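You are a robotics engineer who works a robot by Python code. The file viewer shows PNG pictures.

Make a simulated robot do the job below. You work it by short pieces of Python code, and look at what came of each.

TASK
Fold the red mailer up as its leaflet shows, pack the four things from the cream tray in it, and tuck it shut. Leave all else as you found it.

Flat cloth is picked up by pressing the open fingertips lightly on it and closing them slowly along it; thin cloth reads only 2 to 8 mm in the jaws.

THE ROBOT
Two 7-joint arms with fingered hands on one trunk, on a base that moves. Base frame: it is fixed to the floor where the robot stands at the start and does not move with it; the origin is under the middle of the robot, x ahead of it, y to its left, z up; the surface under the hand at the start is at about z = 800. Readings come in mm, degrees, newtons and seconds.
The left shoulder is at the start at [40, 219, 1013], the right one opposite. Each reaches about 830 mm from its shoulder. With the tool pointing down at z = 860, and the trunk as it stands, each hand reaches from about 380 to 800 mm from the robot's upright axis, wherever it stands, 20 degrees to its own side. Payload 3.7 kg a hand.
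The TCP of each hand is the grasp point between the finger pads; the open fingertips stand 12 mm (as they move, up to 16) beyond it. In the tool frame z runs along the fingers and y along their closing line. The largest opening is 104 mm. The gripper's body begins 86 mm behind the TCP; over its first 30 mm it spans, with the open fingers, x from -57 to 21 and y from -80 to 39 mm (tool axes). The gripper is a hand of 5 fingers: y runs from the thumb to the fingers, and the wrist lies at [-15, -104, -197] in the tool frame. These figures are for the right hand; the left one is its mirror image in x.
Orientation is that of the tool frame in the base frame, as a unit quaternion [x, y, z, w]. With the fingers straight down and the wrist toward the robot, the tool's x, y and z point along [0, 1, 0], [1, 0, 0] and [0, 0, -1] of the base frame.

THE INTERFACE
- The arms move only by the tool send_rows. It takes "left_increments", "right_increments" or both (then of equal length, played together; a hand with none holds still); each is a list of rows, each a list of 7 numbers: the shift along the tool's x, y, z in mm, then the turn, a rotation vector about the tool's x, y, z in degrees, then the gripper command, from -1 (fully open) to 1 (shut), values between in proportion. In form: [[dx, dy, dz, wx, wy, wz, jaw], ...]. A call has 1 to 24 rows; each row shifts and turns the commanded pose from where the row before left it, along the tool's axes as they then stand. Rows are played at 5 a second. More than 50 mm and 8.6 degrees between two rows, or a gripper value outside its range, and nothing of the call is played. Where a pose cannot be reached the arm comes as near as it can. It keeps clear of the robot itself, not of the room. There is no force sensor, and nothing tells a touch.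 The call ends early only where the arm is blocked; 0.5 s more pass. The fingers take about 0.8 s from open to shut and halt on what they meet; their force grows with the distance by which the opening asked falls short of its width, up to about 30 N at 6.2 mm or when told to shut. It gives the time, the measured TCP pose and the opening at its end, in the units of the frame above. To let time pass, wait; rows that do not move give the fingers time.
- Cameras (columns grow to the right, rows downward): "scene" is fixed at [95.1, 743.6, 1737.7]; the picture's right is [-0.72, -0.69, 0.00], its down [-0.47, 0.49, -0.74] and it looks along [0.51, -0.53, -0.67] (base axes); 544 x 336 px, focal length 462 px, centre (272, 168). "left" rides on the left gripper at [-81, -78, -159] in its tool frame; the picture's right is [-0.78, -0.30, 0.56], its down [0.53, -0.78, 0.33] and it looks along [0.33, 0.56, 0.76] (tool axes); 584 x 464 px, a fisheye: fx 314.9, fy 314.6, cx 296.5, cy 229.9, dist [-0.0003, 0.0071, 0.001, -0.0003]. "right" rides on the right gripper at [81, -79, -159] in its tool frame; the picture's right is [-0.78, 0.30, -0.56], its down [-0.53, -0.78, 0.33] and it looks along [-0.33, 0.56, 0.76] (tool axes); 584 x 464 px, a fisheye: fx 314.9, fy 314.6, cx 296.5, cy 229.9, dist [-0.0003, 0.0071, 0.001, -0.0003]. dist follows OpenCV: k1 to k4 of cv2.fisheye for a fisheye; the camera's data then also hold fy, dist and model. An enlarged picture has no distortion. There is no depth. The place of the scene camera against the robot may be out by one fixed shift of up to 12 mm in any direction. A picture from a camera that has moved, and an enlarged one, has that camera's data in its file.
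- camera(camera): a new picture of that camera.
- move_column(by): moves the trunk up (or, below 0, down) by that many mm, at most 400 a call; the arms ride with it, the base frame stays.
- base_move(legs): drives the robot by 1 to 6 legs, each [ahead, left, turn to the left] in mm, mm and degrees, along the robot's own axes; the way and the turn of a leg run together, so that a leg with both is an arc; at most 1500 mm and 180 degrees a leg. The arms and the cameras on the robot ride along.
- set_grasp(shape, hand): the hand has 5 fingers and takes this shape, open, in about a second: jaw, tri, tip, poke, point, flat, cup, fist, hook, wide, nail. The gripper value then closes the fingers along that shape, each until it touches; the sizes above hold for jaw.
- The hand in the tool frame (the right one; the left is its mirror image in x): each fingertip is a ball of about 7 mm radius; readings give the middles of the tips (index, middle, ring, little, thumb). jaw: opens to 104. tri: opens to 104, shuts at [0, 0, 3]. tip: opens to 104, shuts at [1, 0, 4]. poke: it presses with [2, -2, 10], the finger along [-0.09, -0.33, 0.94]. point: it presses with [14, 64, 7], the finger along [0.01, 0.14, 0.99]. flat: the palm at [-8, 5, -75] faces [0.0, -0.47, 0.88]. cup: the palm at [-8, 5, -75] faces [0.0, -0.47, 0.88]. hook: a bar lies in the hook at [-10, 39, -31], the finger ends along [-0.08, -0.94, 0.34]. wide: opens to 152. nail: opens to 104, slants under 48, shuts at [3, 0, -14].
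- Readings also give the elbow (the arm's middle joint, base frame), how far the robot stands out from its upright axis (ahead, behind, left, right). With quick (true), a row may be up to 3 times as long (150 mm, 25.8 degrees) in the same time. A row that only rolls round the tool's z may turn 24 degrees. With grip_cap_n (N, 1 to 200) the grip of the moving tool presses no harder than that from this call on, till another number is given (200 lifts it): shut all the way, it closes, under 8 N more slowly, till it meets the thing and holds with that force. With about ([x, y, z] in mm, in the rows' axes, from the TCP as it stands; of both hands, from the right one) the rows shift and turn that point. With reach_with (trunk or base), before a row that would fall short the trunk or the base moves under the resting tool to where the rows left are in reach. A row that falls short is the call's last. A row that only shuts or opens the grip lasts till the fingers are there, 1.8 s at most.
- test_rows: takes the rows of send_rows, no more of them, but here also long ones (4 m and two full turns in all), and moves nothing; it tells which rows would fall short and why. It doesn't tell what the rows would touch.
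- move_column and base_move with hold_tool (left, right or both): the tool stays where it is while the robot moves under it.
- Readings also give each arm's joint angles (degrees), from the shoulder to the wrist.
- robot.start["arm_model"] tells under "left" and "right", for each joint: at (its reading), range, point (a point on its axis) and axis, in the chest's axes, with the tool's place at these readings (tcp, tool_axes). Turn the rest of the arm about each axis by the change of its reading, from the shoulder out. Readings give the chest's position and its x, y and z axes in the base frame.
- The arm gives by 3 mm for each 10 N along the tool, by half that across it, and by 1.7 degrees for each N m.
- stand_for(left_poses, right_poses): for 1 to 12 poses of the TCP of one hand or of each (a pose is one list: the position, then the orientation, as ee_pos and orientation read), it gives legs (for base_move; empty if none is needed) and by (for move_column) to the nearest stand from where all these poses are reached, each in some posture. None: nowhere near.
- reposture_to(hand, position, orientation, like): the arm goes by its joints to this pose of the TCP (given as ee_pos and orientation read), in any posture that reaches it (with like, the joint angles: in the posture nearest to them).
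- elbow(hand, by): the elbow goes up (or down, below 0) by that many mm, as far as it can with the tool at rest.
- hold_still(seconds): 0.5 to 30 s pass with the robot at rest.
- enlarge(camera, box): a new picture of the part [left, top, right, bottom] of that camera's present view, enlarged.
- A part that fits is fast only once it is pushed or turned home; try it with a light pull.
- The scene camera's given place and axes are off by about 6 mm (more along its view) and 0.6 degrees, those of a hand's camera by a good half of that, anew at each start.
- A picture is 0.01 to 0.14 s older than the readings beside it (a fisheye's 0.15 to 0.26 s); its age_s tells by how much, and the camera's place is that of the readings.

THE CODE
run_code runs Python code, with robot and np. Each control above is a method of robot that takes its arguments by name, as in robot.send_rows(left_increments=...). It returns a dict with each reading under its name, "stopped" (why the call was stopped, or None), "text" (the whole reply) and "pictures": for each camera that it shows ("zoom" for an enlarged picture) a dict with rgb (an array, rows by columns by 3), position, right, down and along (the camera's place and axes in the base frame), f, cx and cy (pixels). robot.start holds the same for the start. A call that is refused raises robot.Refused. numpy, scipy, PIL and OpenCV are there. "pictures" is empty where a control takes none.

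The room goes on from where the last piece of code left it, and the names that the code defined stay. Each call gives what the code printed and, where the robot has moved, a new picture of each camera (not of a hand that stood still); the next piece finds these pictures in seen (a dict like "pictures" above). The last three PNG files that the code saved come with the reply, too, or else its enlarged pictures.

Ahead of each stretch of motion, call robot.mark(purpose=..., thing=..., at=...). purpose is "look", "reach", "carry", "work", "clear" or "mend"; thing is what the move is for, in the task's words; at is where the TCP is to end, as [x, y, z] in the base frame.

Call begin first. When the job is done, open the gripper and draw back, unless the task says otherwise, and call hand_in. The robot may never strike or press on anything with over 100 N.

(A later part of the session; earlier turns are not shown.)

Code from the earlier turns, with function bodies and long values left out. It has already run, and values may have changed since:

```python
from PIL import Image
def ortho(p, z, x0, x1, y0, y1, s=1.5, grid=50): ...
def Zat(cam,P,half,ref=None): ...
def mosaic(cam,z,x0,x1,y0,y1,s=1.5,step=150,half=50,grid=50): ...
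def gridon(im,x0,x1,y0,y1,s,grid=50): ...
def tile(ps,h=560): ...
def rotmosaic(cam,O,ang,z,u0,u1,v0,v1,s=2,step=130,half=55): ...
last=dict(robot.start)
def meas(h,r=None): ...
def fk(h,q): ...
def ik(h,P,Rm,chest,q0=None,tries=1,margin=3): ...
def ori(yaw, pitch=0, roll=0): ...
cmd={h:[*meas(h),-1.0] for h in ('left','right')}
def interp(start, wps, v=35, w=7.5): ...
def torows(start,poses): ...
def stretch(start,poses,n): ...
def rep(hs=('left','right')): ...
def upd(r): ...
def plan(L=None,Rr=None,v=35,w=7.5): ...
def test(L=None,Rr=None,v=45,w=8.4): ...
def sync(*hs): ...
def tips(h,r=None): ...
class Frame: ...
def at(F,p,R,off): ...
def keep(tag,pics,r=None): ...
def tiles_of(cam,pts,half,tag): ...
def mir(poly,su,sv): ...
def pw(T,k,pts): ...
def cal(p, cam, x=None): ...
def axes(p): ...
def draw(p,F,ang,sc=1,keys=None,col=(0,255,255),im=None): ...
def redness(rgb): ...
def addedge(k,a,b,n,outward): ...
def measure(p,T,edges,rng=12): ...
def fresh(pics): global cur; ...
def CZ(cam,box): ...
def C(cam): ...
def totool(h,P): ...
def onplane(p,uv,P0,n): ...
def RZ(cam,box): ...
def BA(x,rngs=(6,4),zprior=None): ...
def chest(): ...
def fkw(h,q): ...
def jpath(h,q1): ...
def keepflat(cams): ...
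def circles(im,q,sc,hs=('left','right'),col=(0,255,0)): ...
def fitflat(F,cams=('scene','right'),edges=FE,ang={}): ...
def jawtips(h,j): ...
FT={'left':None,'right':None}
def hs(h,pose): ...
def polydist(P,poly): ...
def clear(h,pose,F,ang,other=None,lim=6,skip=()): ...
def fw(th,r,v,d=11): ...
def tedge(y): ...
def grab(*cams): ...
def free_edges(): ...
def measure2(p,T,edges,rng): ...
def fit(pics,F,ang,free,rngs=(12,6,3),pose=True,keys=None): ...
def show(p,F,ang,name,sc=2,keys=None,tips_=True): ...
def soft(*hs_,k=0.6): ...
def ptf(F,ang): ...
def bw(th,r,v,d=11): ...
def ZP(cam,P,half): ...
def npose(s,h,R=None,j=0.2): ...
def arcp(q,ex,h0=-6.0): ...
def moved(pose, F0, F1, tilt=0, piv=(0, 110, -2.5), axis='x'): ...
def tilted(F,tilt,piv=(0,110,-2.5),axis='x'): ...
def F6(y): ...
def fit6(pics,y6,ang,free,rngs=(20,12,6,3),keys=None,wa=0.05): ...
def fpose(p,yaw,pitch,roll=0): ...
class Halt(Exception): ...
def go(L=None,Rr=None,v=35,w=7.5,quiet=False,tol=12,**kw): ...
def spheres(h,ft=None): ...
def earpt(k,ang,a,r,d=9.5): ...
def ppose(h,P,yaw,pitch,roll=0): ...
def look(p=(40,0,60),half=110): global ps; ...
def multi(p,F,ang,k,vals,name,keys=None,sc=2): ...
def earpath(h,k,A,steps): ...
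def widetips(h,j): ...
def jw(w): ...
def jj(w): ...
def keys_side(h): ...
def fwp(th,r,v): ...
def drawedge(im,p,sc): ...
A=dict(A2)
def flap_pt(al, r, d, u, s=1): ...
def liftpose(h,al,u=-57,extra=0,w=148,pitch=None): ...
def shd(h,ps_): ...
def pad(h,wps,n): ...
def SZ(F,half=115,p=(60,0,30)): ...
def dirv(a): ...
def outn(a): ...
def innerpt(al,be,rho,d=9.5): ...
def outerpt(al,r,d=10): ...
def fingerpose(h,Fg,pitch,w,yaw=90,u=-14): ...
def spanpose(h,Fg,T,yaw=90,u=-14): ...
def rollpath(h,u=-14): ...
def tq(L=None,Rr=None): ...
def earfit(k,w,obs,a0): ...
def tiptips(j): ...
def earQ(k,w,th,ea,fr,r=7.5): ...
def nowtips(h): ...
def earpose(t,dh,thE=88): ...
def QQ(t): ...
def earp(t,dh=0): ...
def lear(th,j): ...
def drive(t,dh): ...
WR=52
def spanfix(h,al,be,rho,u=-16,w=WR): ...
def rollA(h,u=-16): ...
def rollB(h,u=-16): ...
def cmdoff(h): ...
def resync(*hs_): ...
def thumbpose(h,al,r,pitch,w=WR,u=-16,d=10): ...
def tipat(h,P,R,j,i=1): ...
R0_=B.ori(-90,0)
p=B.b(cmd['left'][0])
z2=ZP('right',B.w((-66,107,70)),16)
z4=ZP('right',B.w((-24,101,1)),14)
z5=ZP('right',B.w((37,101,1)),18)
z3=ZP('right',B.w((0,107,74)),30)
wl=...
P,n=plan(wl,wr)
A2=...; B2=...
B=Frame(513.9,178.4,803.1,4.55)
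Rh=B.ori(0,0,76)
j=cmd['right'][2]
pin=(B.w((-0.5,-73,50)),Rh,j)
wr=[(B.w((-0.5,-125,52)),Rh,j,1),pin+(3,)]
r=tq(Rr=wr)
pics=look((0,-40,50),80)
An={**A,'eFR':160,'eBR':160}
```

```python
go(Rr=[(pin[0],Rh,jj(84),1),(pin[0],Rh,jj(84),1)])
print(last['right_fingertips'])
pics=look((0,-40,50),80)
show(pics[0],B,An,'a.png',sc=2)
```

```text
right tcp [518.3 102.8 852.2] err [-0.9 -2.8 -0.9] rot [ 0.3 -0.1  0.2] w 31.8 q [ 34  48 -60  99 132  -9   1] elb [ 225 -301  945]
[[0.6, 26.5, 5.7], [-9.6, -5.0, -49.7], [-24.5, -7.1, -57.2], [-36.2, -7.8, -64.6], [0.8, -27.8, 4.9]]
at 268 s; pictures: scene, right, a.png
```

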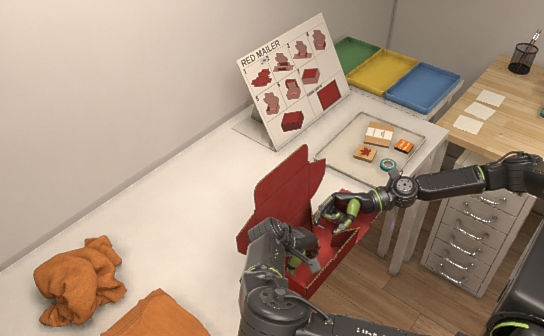

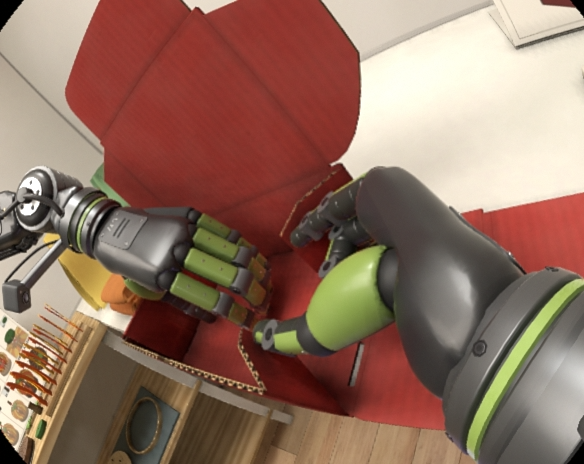

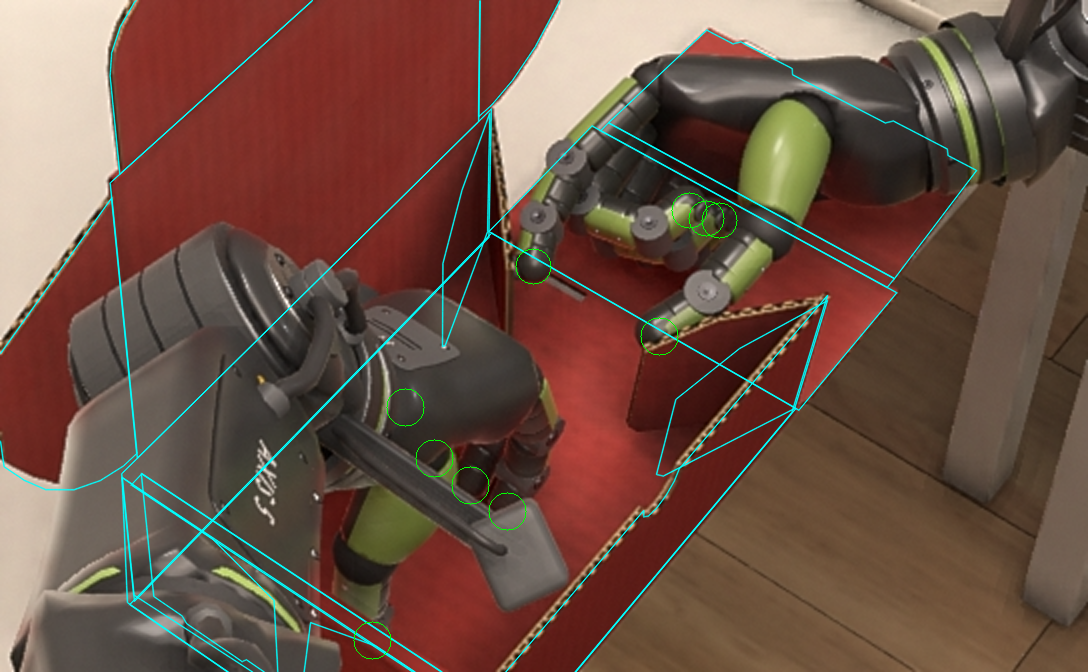

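```python
t=nowtips('right'); print(np.linalg.norm(t[0]-t[4]))
pp=B.w((0.5,-75,50))
go(Rr=[(pp,Rh,-1,1),(pp,Rh,-1,1)])
print(last['right_fingertips'])
pics=look((0,-40,50),80)
show(pics[0],B,An,'a.png',sc=2)
```

```text
94.33981132056604
right tcp [520.6 102.5 852. ] err [ 0.3 -1.2 -1.1] rot [ 0.3 -0.1  0.2] w 100.2 q [ 34  48 -59  99 132  -9   1] elb [ 226 -303  942]
[[-0.2, 58.0, 2.8], [-9.2, -4.1, -47.0], [-24.8, -6.4, -56.4], [-36.1, -7.4, -62.1], [0.7, -58.8, 1.9]]
at 270 s; pictures: scene, right, a.png
```

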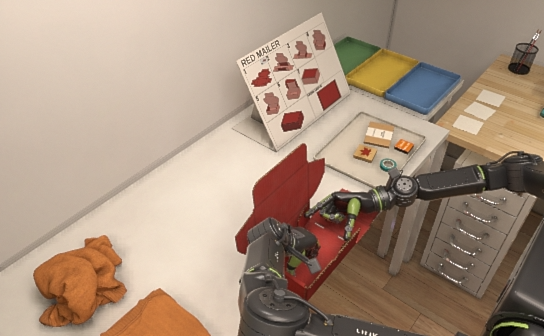

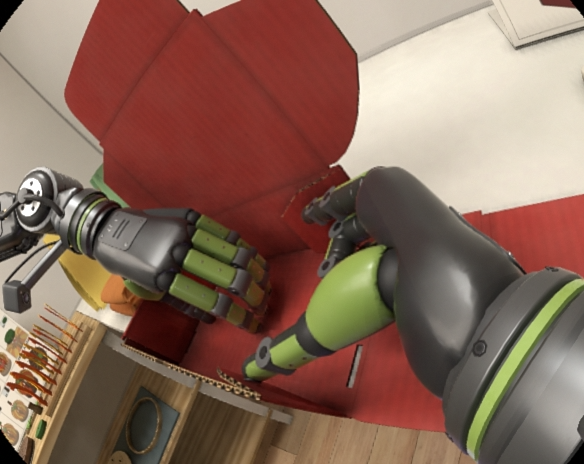

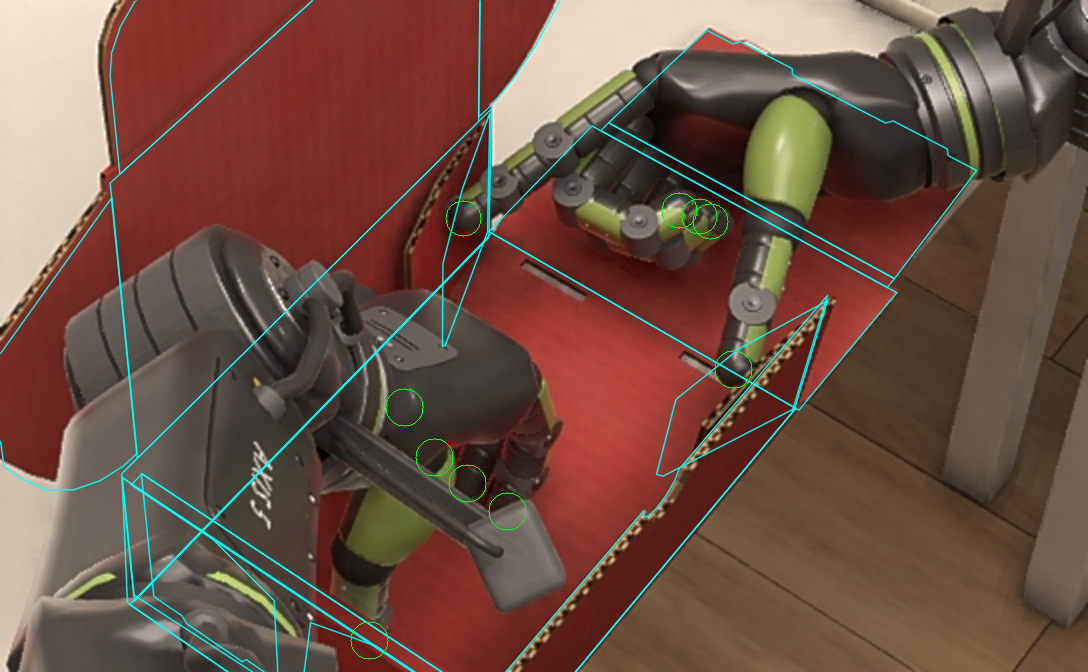

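```python
FT['right']=tiptips
prel=liftpose('right',0,u=-90,extra=8)
wr=[(B.w((0,-92,52)),Rh,jj(84),1),(B.w((0,-125,56)),Rh,jj(76),2),(B.w((-25,-160,68)),B.ori(0,10,64),jj(80)),(B.w((-110,-175,52)),B.ori(0,32,38),jj(90)),(B.w((-135,-178,-25)),B.ori(2,50,15),-1),(prel[0],prel[1],-1)]
for a in interp(cmd['right'],wr): print(np.round(B.b(a[0])),round(shd('right',a)),clear('right',a,B,{**A,'eFR':170,'eBR':170},cmd['left'],lim=8))
liftR=[liftpose('right',0,u=-63,extra=6)]+[liftpose('right',a,u=-63+9*min(1,a/40)) for a in (4,16,29,42,55,67,78,88)]
print(tq(Rr=wr),tq(Rr=wr+liftR))
```

```text
[  0. -92.  52.] 429 
[   0. -109.   54.] 431 
[  -0. -125.   56.] 433 
[  -8. -137.   60.] 419 
[ -17. -148.   64.] 406 
[ -25. -160.   68.] 392 
[ -42. -163.   65.] 367 
[ -59. -166.   62.] 343 
[ -76. -169.   58.] 320 
[ -93. -172.   55.] 299 
[-110. -175.   52.] 281 
[-116. -176.   33.] 283 
[-122. -177.   14.] 292 
[-129. -177.   -6.] 306 
[-135. -178.  -25.] 326 
[-128. -178.  -49.] 361 
[-121. -177.  -73.] 400 
[-113. -177.  -97.] 441 
('every row is in reach', 17) ('every row is in reach', 26)
at 270 s; pictures: scene
```

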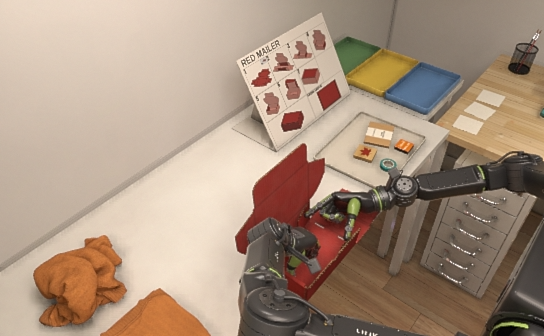

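```python
robot.mark(purpose='reach',thing='red mailer right side wall',at=[float(x) for x in prel[0]])
go(Rr=wr)
upd(robot.set_grasp(shape='wide',hand='right')); FT['right']=lambda j: widetips('right',j); cmd['right'][2]=-1
print(last['right_fingertips']); rep()
pics=look((0,-40,50),90)
B2,A2=fit([pics[0],pics[2]],B,{**A,'eFR':94,'eBR':95},['B','lid'],rngs=(10,6,3),keys=['floor','B','lid','tuck','dL','dR','oR','iR','sR'])
show(pics[0],B2,A2,'a.png',sc=2)
print(np.round([B2.b(t) for t in nowtips('right')],1))
P=B2.w((-70,-170,0)); print('overhang',tedge(P[1])-P[0])
z=ZP('right',tips('right')[0],70)
im=drawedge(draw(z,B2,A2,1.5),z,1.5); circles(im,z,1.5); Image.fromarray(im).save('b.png')
```

```text
right tcp [416.1  -6.7 707.7] err [ 1.3 -0.1  1.2] rot [ 0.4 -0.6  0.2] w 92.9 q [ 10  41 -81  95  87  79 -52] elb [ 134 -278  873]
[[6.0, 82.5, -12.7], [-10.6, 80.1, -11.2], [-28.7, 74.3, -10.9], [-45.7, 71.0, -30.0], [0.8, -82.7, -14.7]]
left tcp [503.4 213.2 814.2] err [ 1.8 -2.6  7.6] rot [-0.3 -0.4  0.2] w 59.2 q [  96   28 -121   84  -44   37  118] elb [ 325  501 1142]
right tcp [416.1  -6.7 707.8] err [ 1.3 -0.1  1.3] rot [ 0.2 -0.3  0.2] w 149.2 q [ 10  42 -81  95  87  79 -52] elb [ 134 -278  873]
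pose [513.7 178.9   4.4] {'B': (86.3, 7), 'lid': (-0.4, 0)} n 85 med 0.42
[[ -89.1 -169.5  -17.1]
 [ -87.4 -186.7  -21.1]
 [ -88.8 -204.6  -26.1]
 [-106.2 -222.3  -20.1]
 [-162.  -178.9 -165.1]]
overhang 16.014420804542965
at 276 s; pictures: scene, right, a.png, b.png
```

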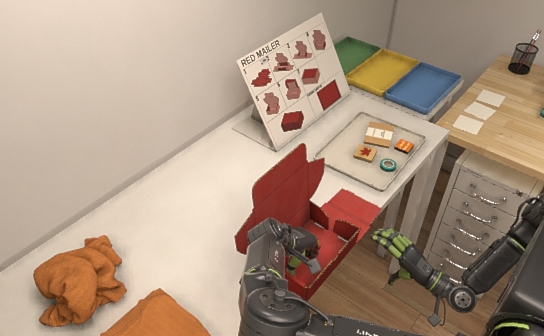

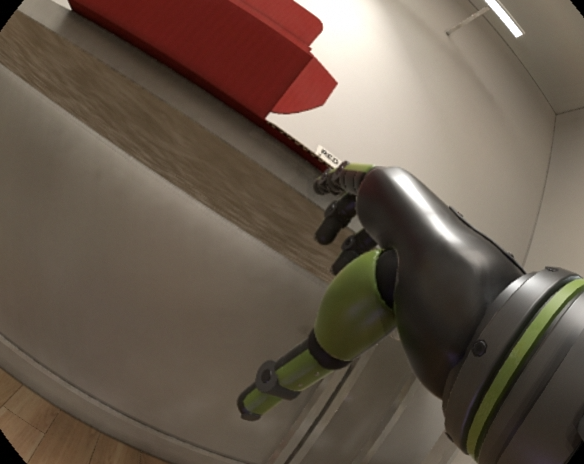

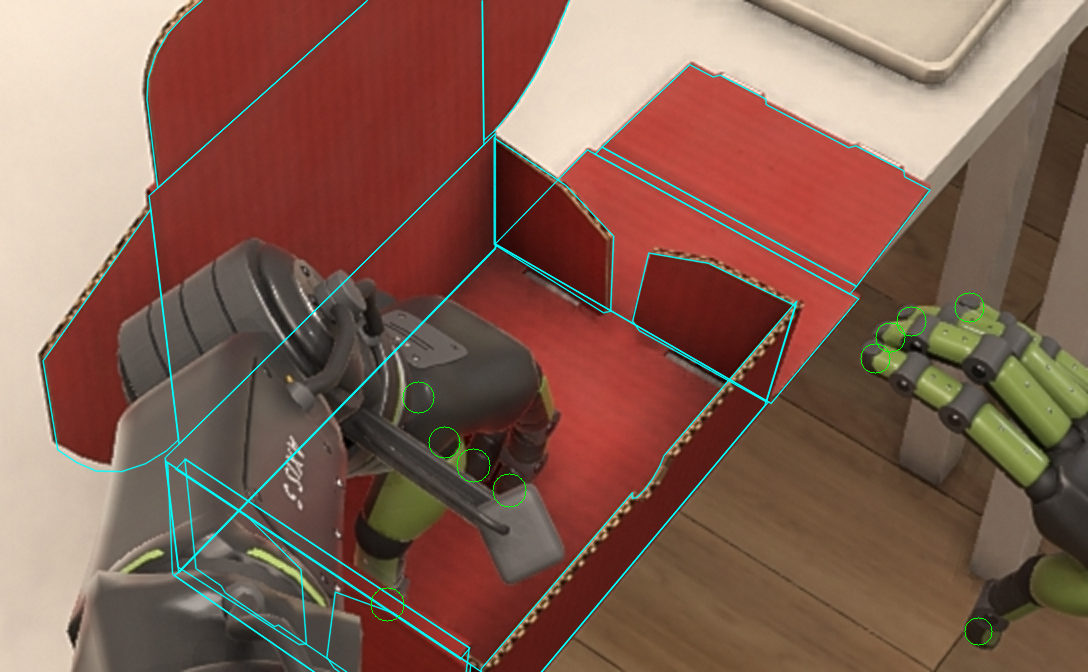

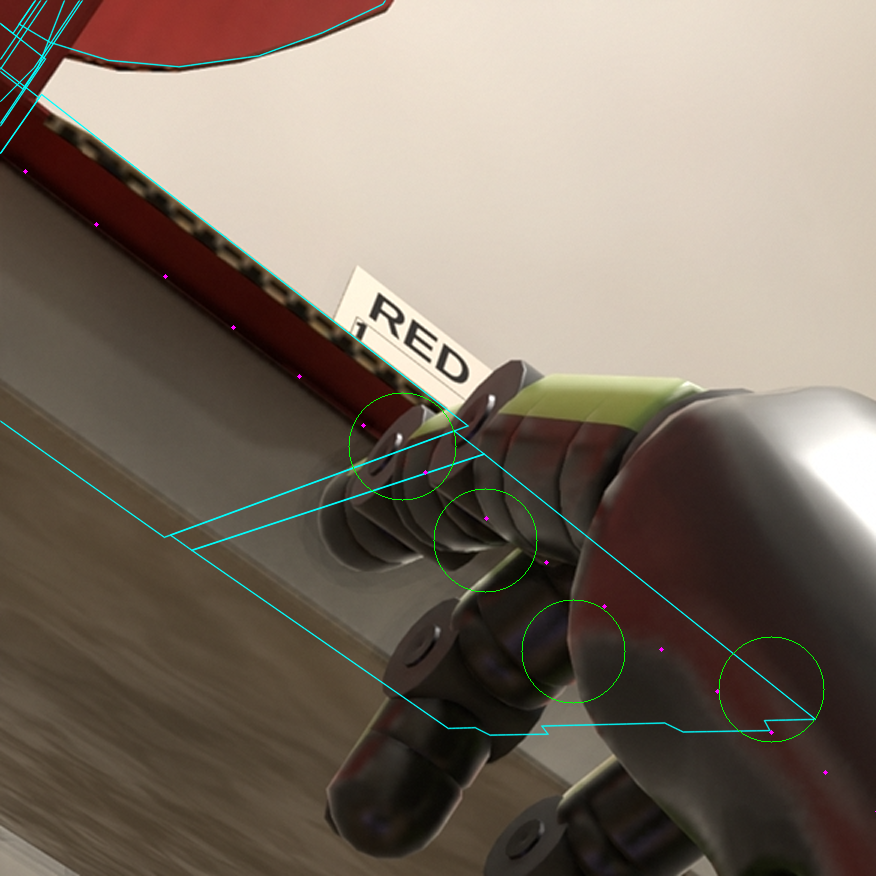

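```python
B=Frame(513.8,178.7,803.1,4.45); A.update({'B':86.4,'F':85.5,'eFR':94,'eBR':95})
liftR=[liftpose('right',0,u=-65,extra=7)+(1,),liftpose('right',6,u=-64.5)+(1,),liftpose('right',17,u=-62)+(1,)]+[liftpose('right',a,u=u_) for a,u_ in ((29,-57),(42,-54),(55,-54),(67,-54),(78,-54),(88,-54))]
for a,ps_ in zip((0,6,17,29,42,55,67,78,88),liftR): print(a,clear('right',ps_,B,{**A,'oR':a},cmd['left'],lim=4))
robot.mark(purpose='work',thing='red mailer right side wall',at=[float(x) for x in liftR[-1][0]])
go(Rr=liftR)
pics=look((0,-40,50),90)
show(pics[0],B,{**A,'oR':88},'a.png',sc=2)
```

```text
0 table/middle10:1
6 oR/index1:-1 sR/middle11:1 iR/middle11:1 table/middle10:0
17 oR/index1:-1 sR/middle12:3 iR/middle12:3 table/middle10:3
29 oR/index2:-1 sR/middle13:4 iR/middle13:4
42 oR/index3:-1
55 oR/index2:1
67 oR/index0:1
78 oR/index0:1
88 oR/index0:1
right tcp [437.   31.8 782.6] err [-1.7 -0.5  0.4] rot [ 0.4 -0.2 -0. ] w 148.6 q [ 21  56 -80 117 101  53 -60] elb [ 164 -327  940]
at 278 s; pictures: scene, right, a.png
```

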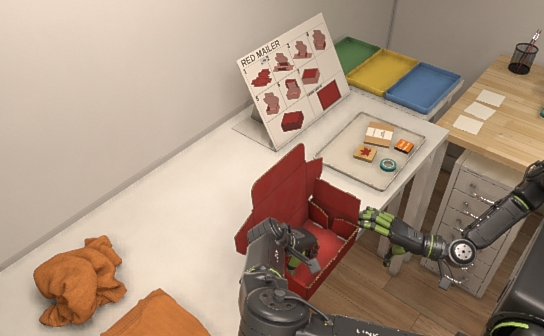

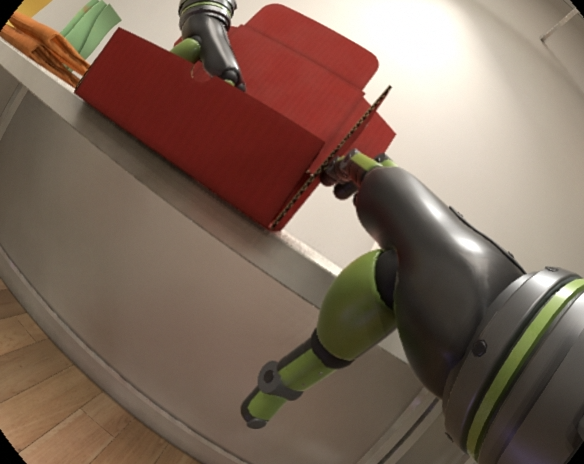

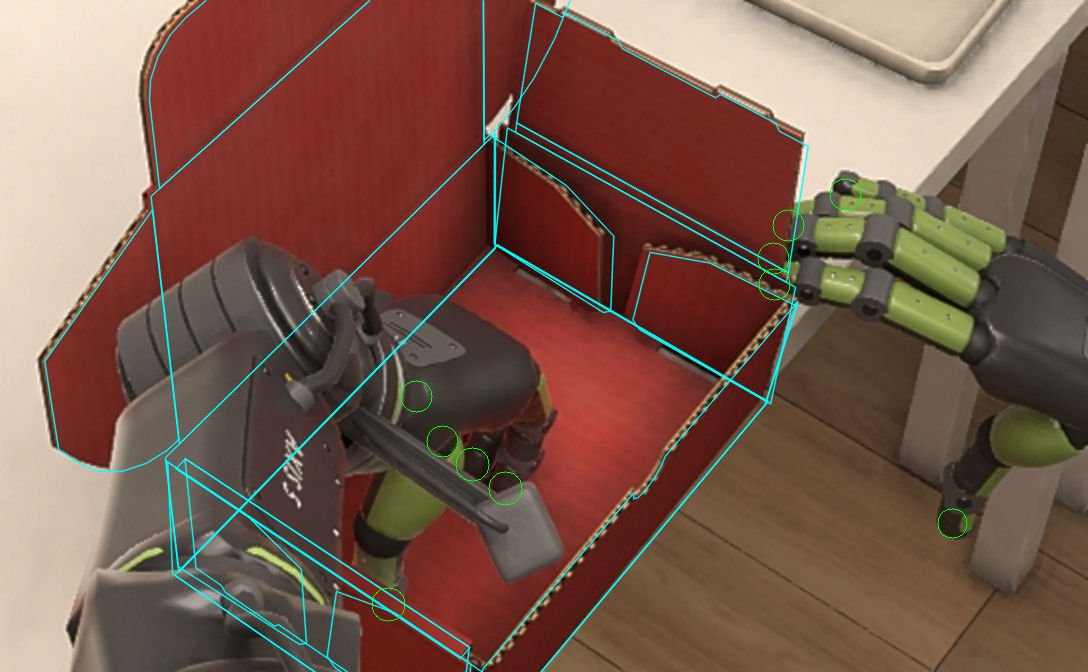

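```python
backR=[liftpose('right',a,u=-54)+(1,) for a in (74,60,46)]+[liftpose('right',37,u=-62,extra=4)+(1,)]
preR=fingerpose('right',innerpt(46,0,62,d=22),52,WR,yaw=68,u=-18)
wr=backR+[fingerpose('right',np.array([212,60.]),52,90,yaw=26,u=-72),fingerpose('right',np.array([226,80.]),51,WR,yaw=50,u=-44),preR]
for a in interp(cmd['right'],wr)[3:]: print(np.round(B.b(a[0])),clear('right',a,B,{**A,'oR':48},cmd['left'],lim=8))
def rollBC(h):
    WB=[thumbpose(h,86,59,44),thumbpose(h,88,58,32),thumbpose(h,89,56,20),thumbpose(h,89.5,52,9),thumbpose(h,90,46,-1)]
    return WB
WA=rollA('right'); WB=rollBC('right')
for (al,be),a in zip([(50,2),(60,16),(70,40),(84,50),(86,66),(88,82),(89,98),(90,112),(90,124)],WA+WB): print(al,be,clear('right',a,B,{**A,'oR':al,'sR':be/2,'iR':be/2},cmd['left'],lim=0),'|',clear('left',cmd['left'],B,{**A,'oR':al,'sR':be/2,'iR':be/2},lim=15,skip=('floor','iL','sL','oL','eFL','eBL')))
print(tq(Rr=wr),tq(Rr=wr+WA+WB))
```

```text
[ -90. -175.  -54.] 
[ -93. -194.  -29.] 
[ -97. -213.   -4.] 
[-100. -233.   21.] 
[ -89. -236.   30.] 
[ -77. -240.   39.] 
[ -66. -244.   48.] 
[ -55. -248.   57.] 
[ -43. -247.   58.] 
[ -32. -247.   60.] 
[ -21. -247.   61.] 
50 2 iR/index2:-2 | table/middle10:-4
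60 16  | table/middle10:-4
70 40  | table/middle10:-4
84 50 iR/middle10:-7 | table/middle10:-4
86 66 iR/middle10:-2 | table/middle10:-4
88 82 iR/middle10:-1 | table/middle10:-4
89 98 iR/middle10:-1 | table/middle10:-4
90 112 iR/middle10:-2 HAND middle-middle:27 | table/middle10:-4
90 124 oR/thumb40:-0 iR/middle10:-5 HAND middle-middle:14 | table/middle10:-4
('every row is in reach', 13) ('every row is in reach', 28)
at 278 s; pictures: scene
```

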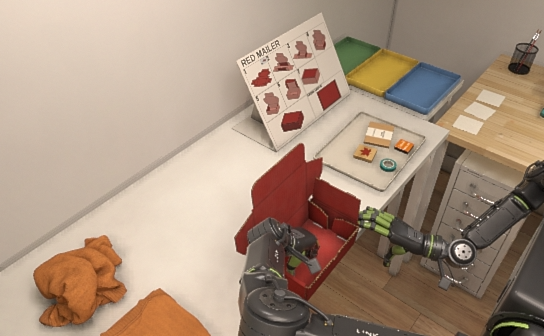

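```python
robot.mark(purpose='reach',thing='red mailer right inner wall',at=[float(x) for x in preR[0]])
go(Rr=wr)
resync('right')
pics=look((0,-40,50),90)
B2,A2=fit([pics[0],pics[1],pics[2]],B,{**A,'oR':48},['B','lid','oR'],rngs=(8,5,3),keys=['floor','B','lid','tuck','dL','dR','oR','iR','sR'])
show(pics[0],B2,A2,'a.png',sc=2); print(last['right_fingertips'])
```

```text
right tcp [512.7 -68.3 863.1] err [ 0.8  0.4 -1.1] rot [ 0.5 -0.   0.2] w 50.3 q [ 56  67 -86  82  10  56  55] elb [ 217 -361 1046]
pose [513.3 179.2   6.1] {'B': (85.6, 8), 'lid': (1.3, 1), 'oR': (42.8, 14)} n 121 med 0.45
[[5.9, 33.1, 4.5], [-11.4, 32.7, 3.7], [-26.9, 32.6, 0.2], [-42.5, 36.0, -12.0], [-0.4, -33.8, 2.6]]
at 281 s; pictures: scene, right, a.png
```

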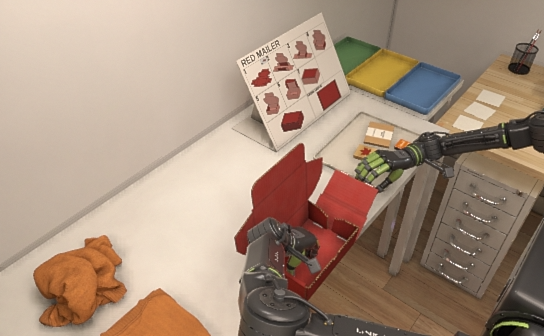

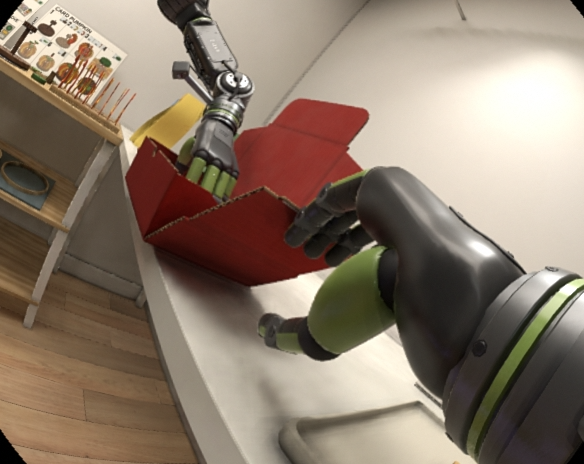

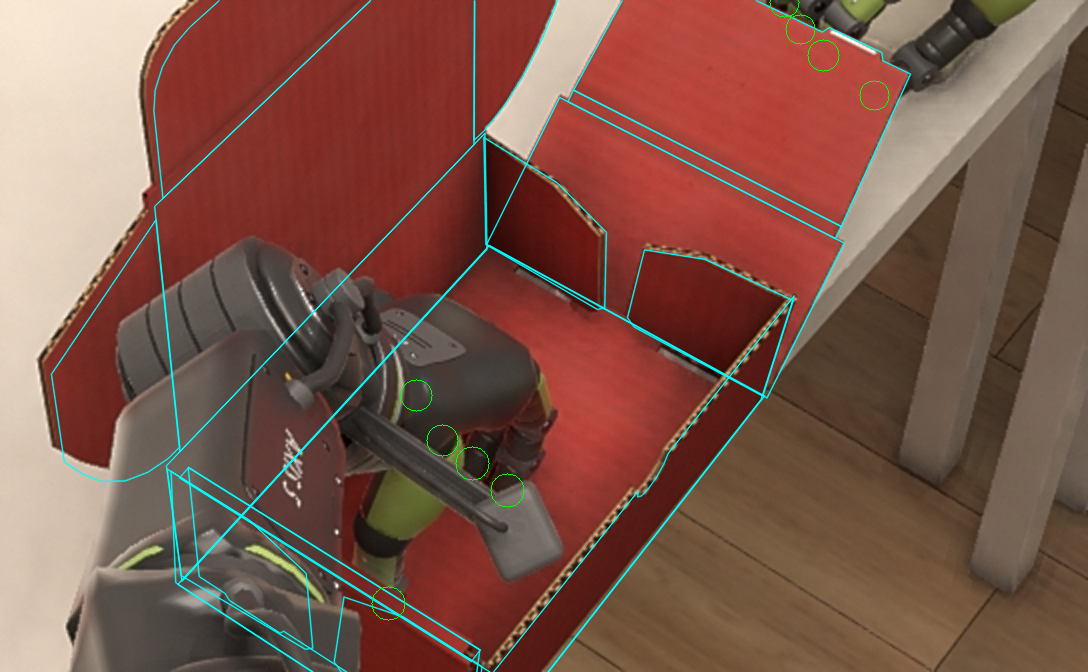

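```python
B=Frame(513.3,179.2,803.1,6.0); A.update({'B':85.5,'lid':-0.5})
WA=rollA('right'); WB=rollBC('right')
r=tq(Rr=WA+WB); print(r)
robot.mark(purpose='work',thing='red mailer right side wall (raise and roll over the ears)',at=[float(x) for x in WB[-1][0]])
go(Rr=WA+WB,v=22,w=7)
print(np.round([B.b(x) for x in tips('right')],1))
pics=look((0,-40,50),90)
An={**A,'oR':90,'sR':62,'iR':62}
show(pics[0],B,An,'a.png',sc=2); show(pics[1],B,An,'b.png',sc=2)
```

```text
('every row is in reach', 15)
right tcp [515.4  94.2 854.1] err [3.1 1.5 2.4] rot [0.1 0.1 0.2] w 52.6 q [ 106   28 -128   85  -34   41  111] elb [ 368 -199 1186]
[[ -12.8  -51.7   46. ]
 [   4.   -50.9   45.7]
 [  20.   -52.1   50.3]
 [  35.6  -48.4   62.4]
 [  -6.3 -118.6   48.9]]
at 285 s; pictures: scene, right, a.png, b.png
```

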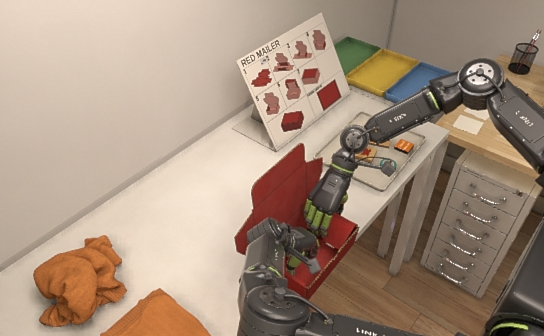

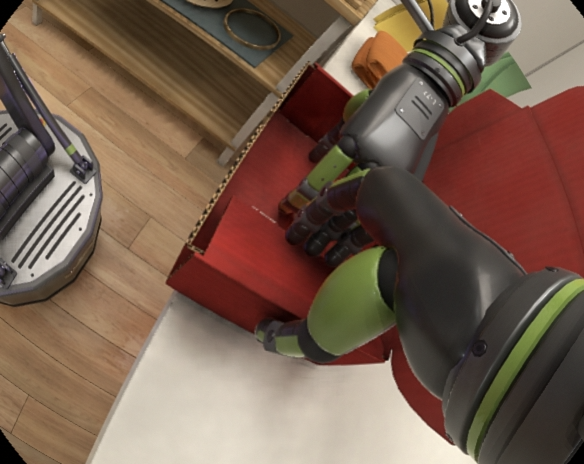

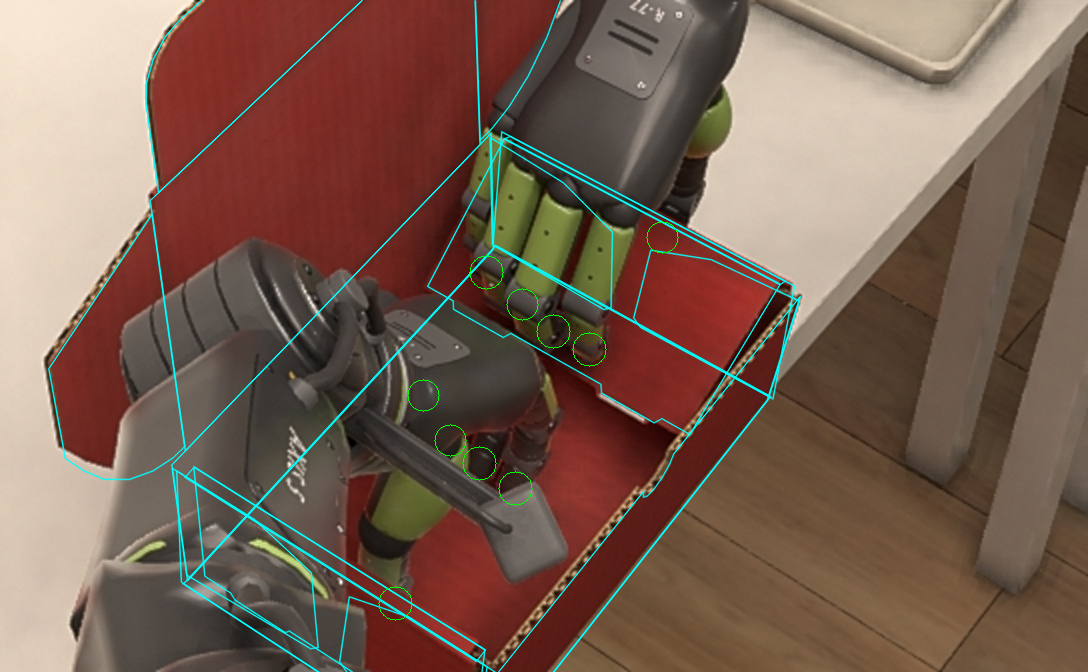

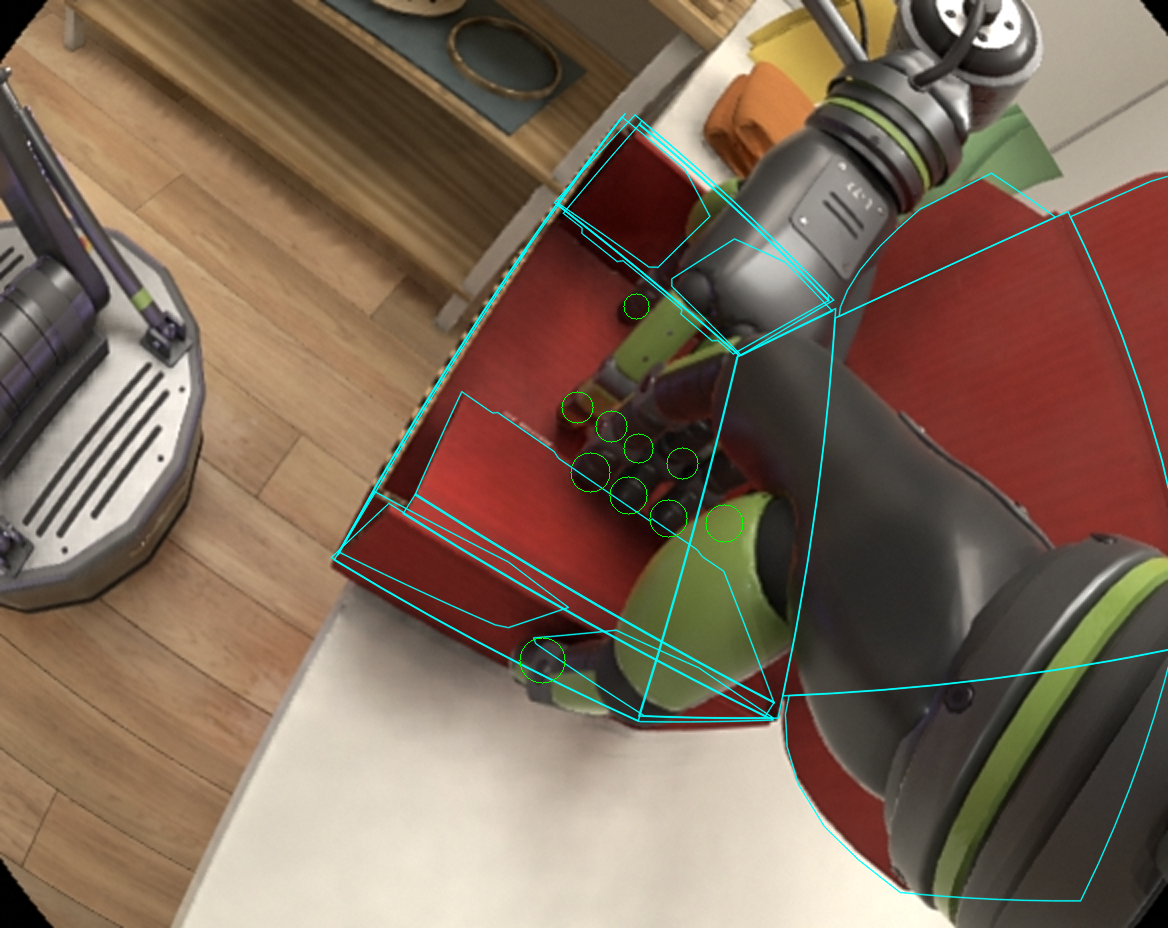

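```python
WC=[thumbpose('right',90,r_,p_,w=w_,d=10.8)+(1,) for r_,p_,w_ in ((43,-2,46),(40,-3,40),(37,-4,34),(35,-4,28),(35,-2,22),(35.5,2,16),(36,6,10))]
WC+=[(WC[-1][0],WC[-1][1],1,1),(WC[-1][0],WC[-1][1],1,1)]
robot.mark(purpose='work',thing='red mailer right inner wall (tabs into slots)',at=[float(x) for x in WC[-1][0]])
go(Rr=WC,grip_cap_n=16)
print(np.round([B.b(x) for x in tips('right')],1))
pics=look((0,-40,50),90)
z4=ZP('scene',B.w((0,-100,25)),45); z5=ZP('left',B.w((-35,-101,3)),30)
Image.fromarray(tile([z4,z5],700)).save('a.png')
```

```text
right tcp [514.1  71.4 845.7] err [-0.6  0.9  1.7] rot [ 0.1 -0.2  0.1] w 19.3 q [ 100   36 -123   86  -31   42  102] elb [ 353 -236 1158]
[[ -16.2  -89.1   40. ]
 [   0.3  -89.3   40.2]
 [  16.1  -87.7   44.8]
 [  32.7  -94.8   55.4]
 [ -11.6 -118.1   40.3]]
at 292 s; pictures: scene, right, a.png
```

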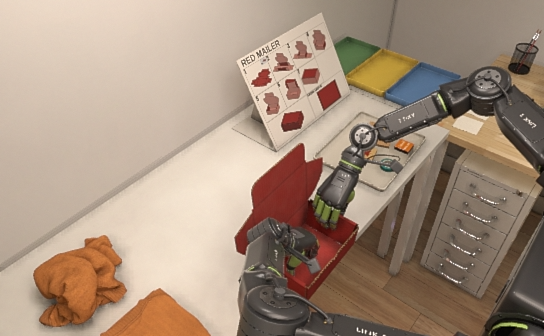

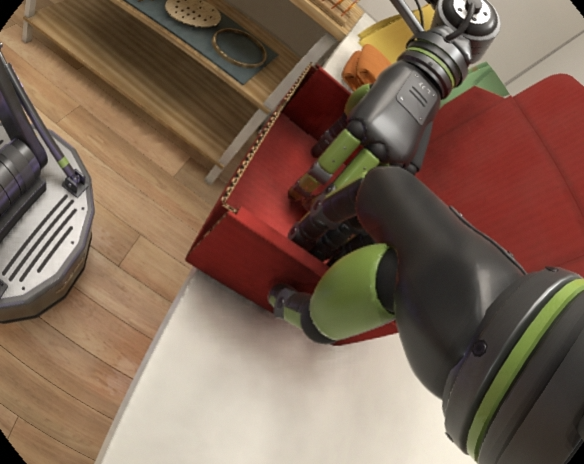

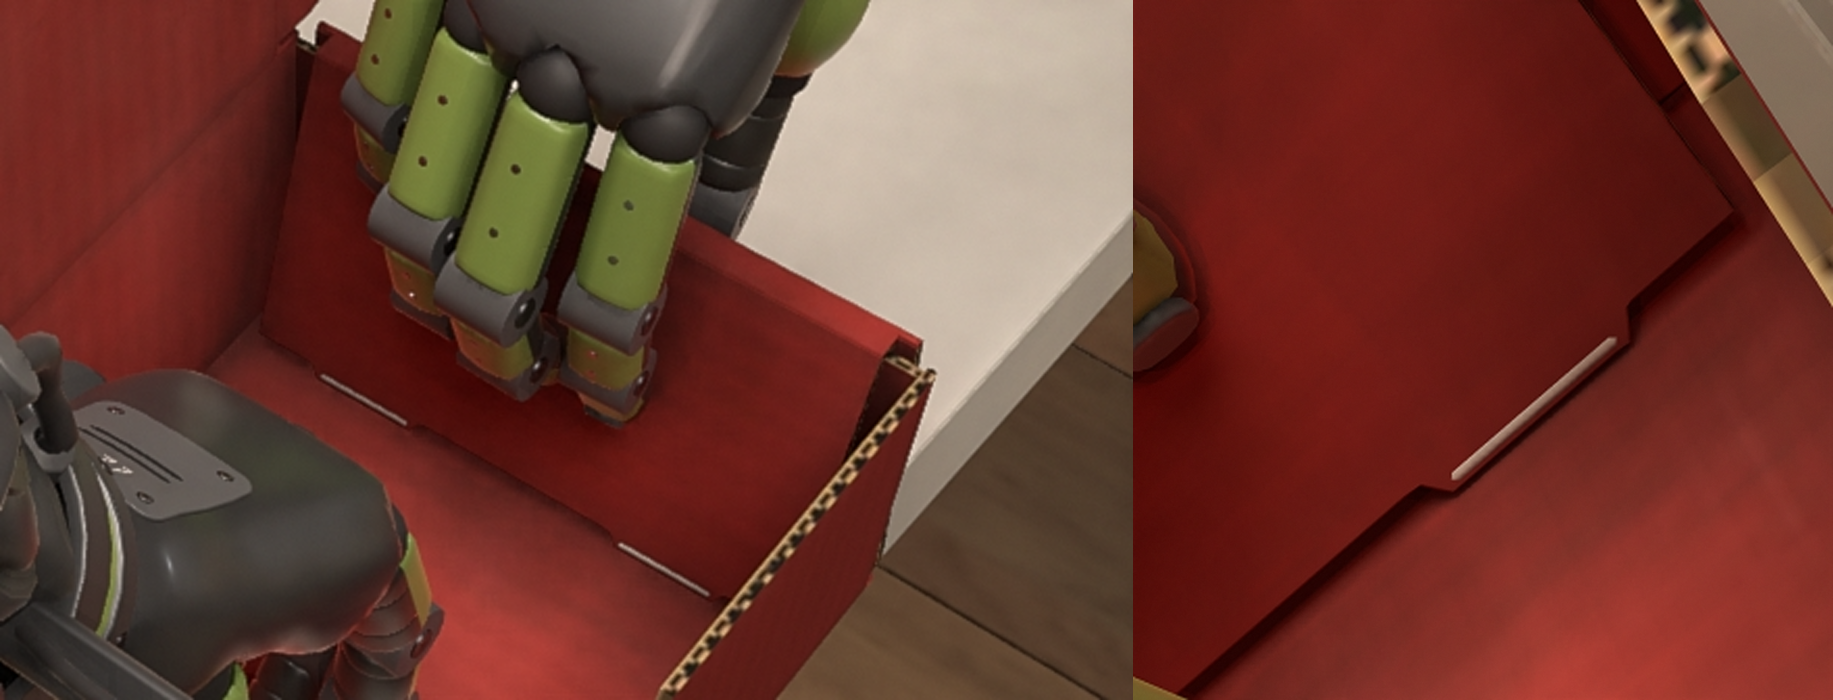

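```python
WE=[thumbpose('right',90,36.5,9,w=9,d=11),thumbpose('right',90,37,12,w=8,d=10.5)]
WE=[(a[0],a[1],1,1) for a in WE]; WE.append((WE[-1][0],WE[-1][1],1,1))
go(Rr=WE,grip_cap_n=29)
print(np.round([B.b(x) for x in tips('right')],1))
pics=look((0,-40,50),90)
z4=ZP('scene',B.w((0,-100,25)),45); z5=ZP('left',B.w((-35,-101,3)),30)
Image.fromarray(tile([z4,z5],700)).save('a.png')
```

```text
right tcp [514.9  69.7 844.3] err [ 0.1  0.5 -1.8] rot [0.1 0.2 0. ] w 11.8 q [  95   39 -118   84  -27   44   96] elb [ 343 -254 1132]
[[ -16.9  -97.1   40.8]
 [   1.5  -96.5   41. ]
 [  17.3  -94.9   44.7]
 [  33.3  -97.5   56.6]
 [ -11.3 -116.    39.6]]
at 293 s; pictures: scene, right, a.png
```

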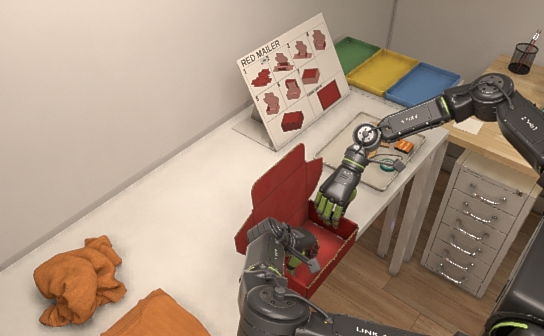

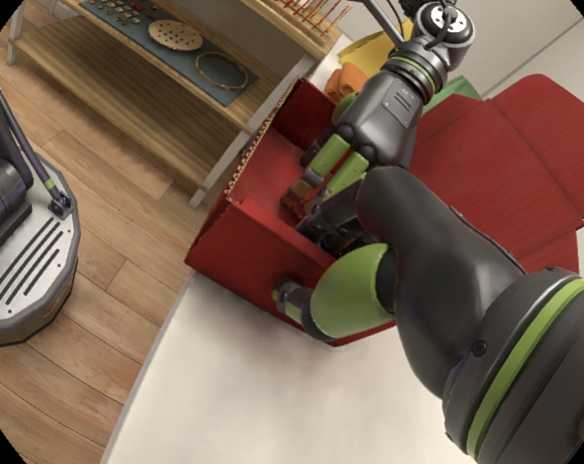

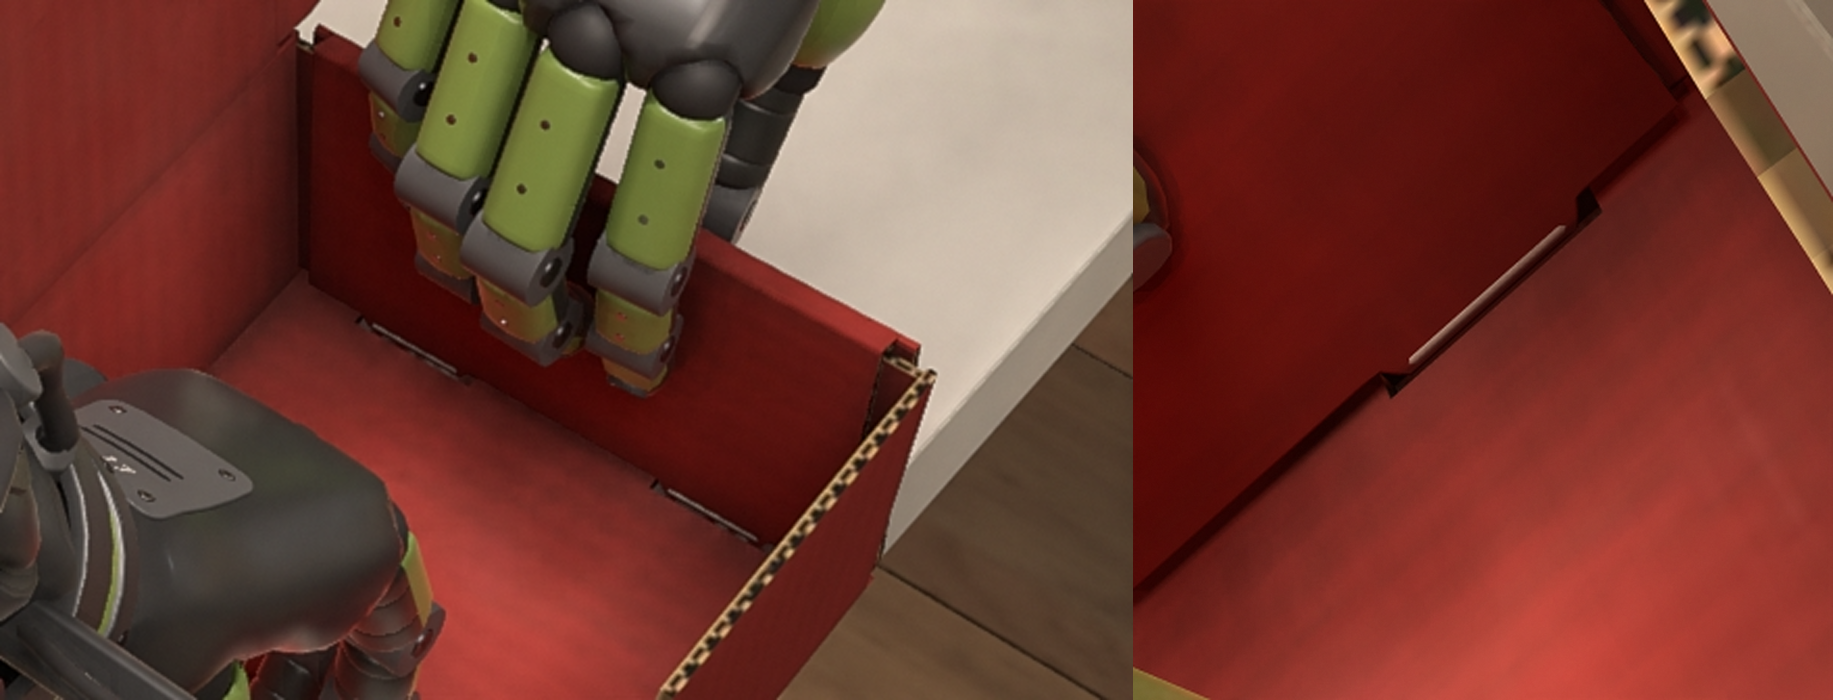

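```python
p=B.b(cmd['right'][0]); print(p)
WF=[(B.w((p[0],-107.6,p[2]-3)),B.ori(90,6),1,1),(B.w((p[0],-107.4,p[2]-6)),B.ori(90,1),1,1),(B.w((p[0],-107.4,p[2]-9)),B.ori(90,-3),1,1),(B.w((p[0],-107.4,p[2]-12)),B.ori(90,-6),1,1)]
robot.mark(purpose='work',thing='red mailer right inner wall (tabs into slots)',at=[float(x) for x in WF[-1][0]])
go(Rr=WF,grip_cap_n=11)
print(np.round([B.b(x) for x in tips('right')],1))
pics=look((0,-40,50),90)
z4=ZP('scene',B.w((0,-100,25)),45); z5=ZP('left',B.w((-35,-101,3)),30)
Image.fromarray(tile([z4,z5],700)).save('a.png')
```

```text
[ -10.  -109.5   43. ]
right tcp [516.9  71.3 842.4] err [ 2.3 -0.   8.3] rot [ 0.7 -0.3 -0. ] w 11.0 q [ 107   28 -131   86  -36   41  113] elb [ 362 -199 1189]
[[ -14.4  -98.    33.6]
 [   3.3  -96.7   35.6]
 [  19.5  -94.9   38. ]
 [  35.2  -96.    51.1]
 [  -9.9 -117.9   38.9]]
at 294 s; pictures: scene, right, a.png
```

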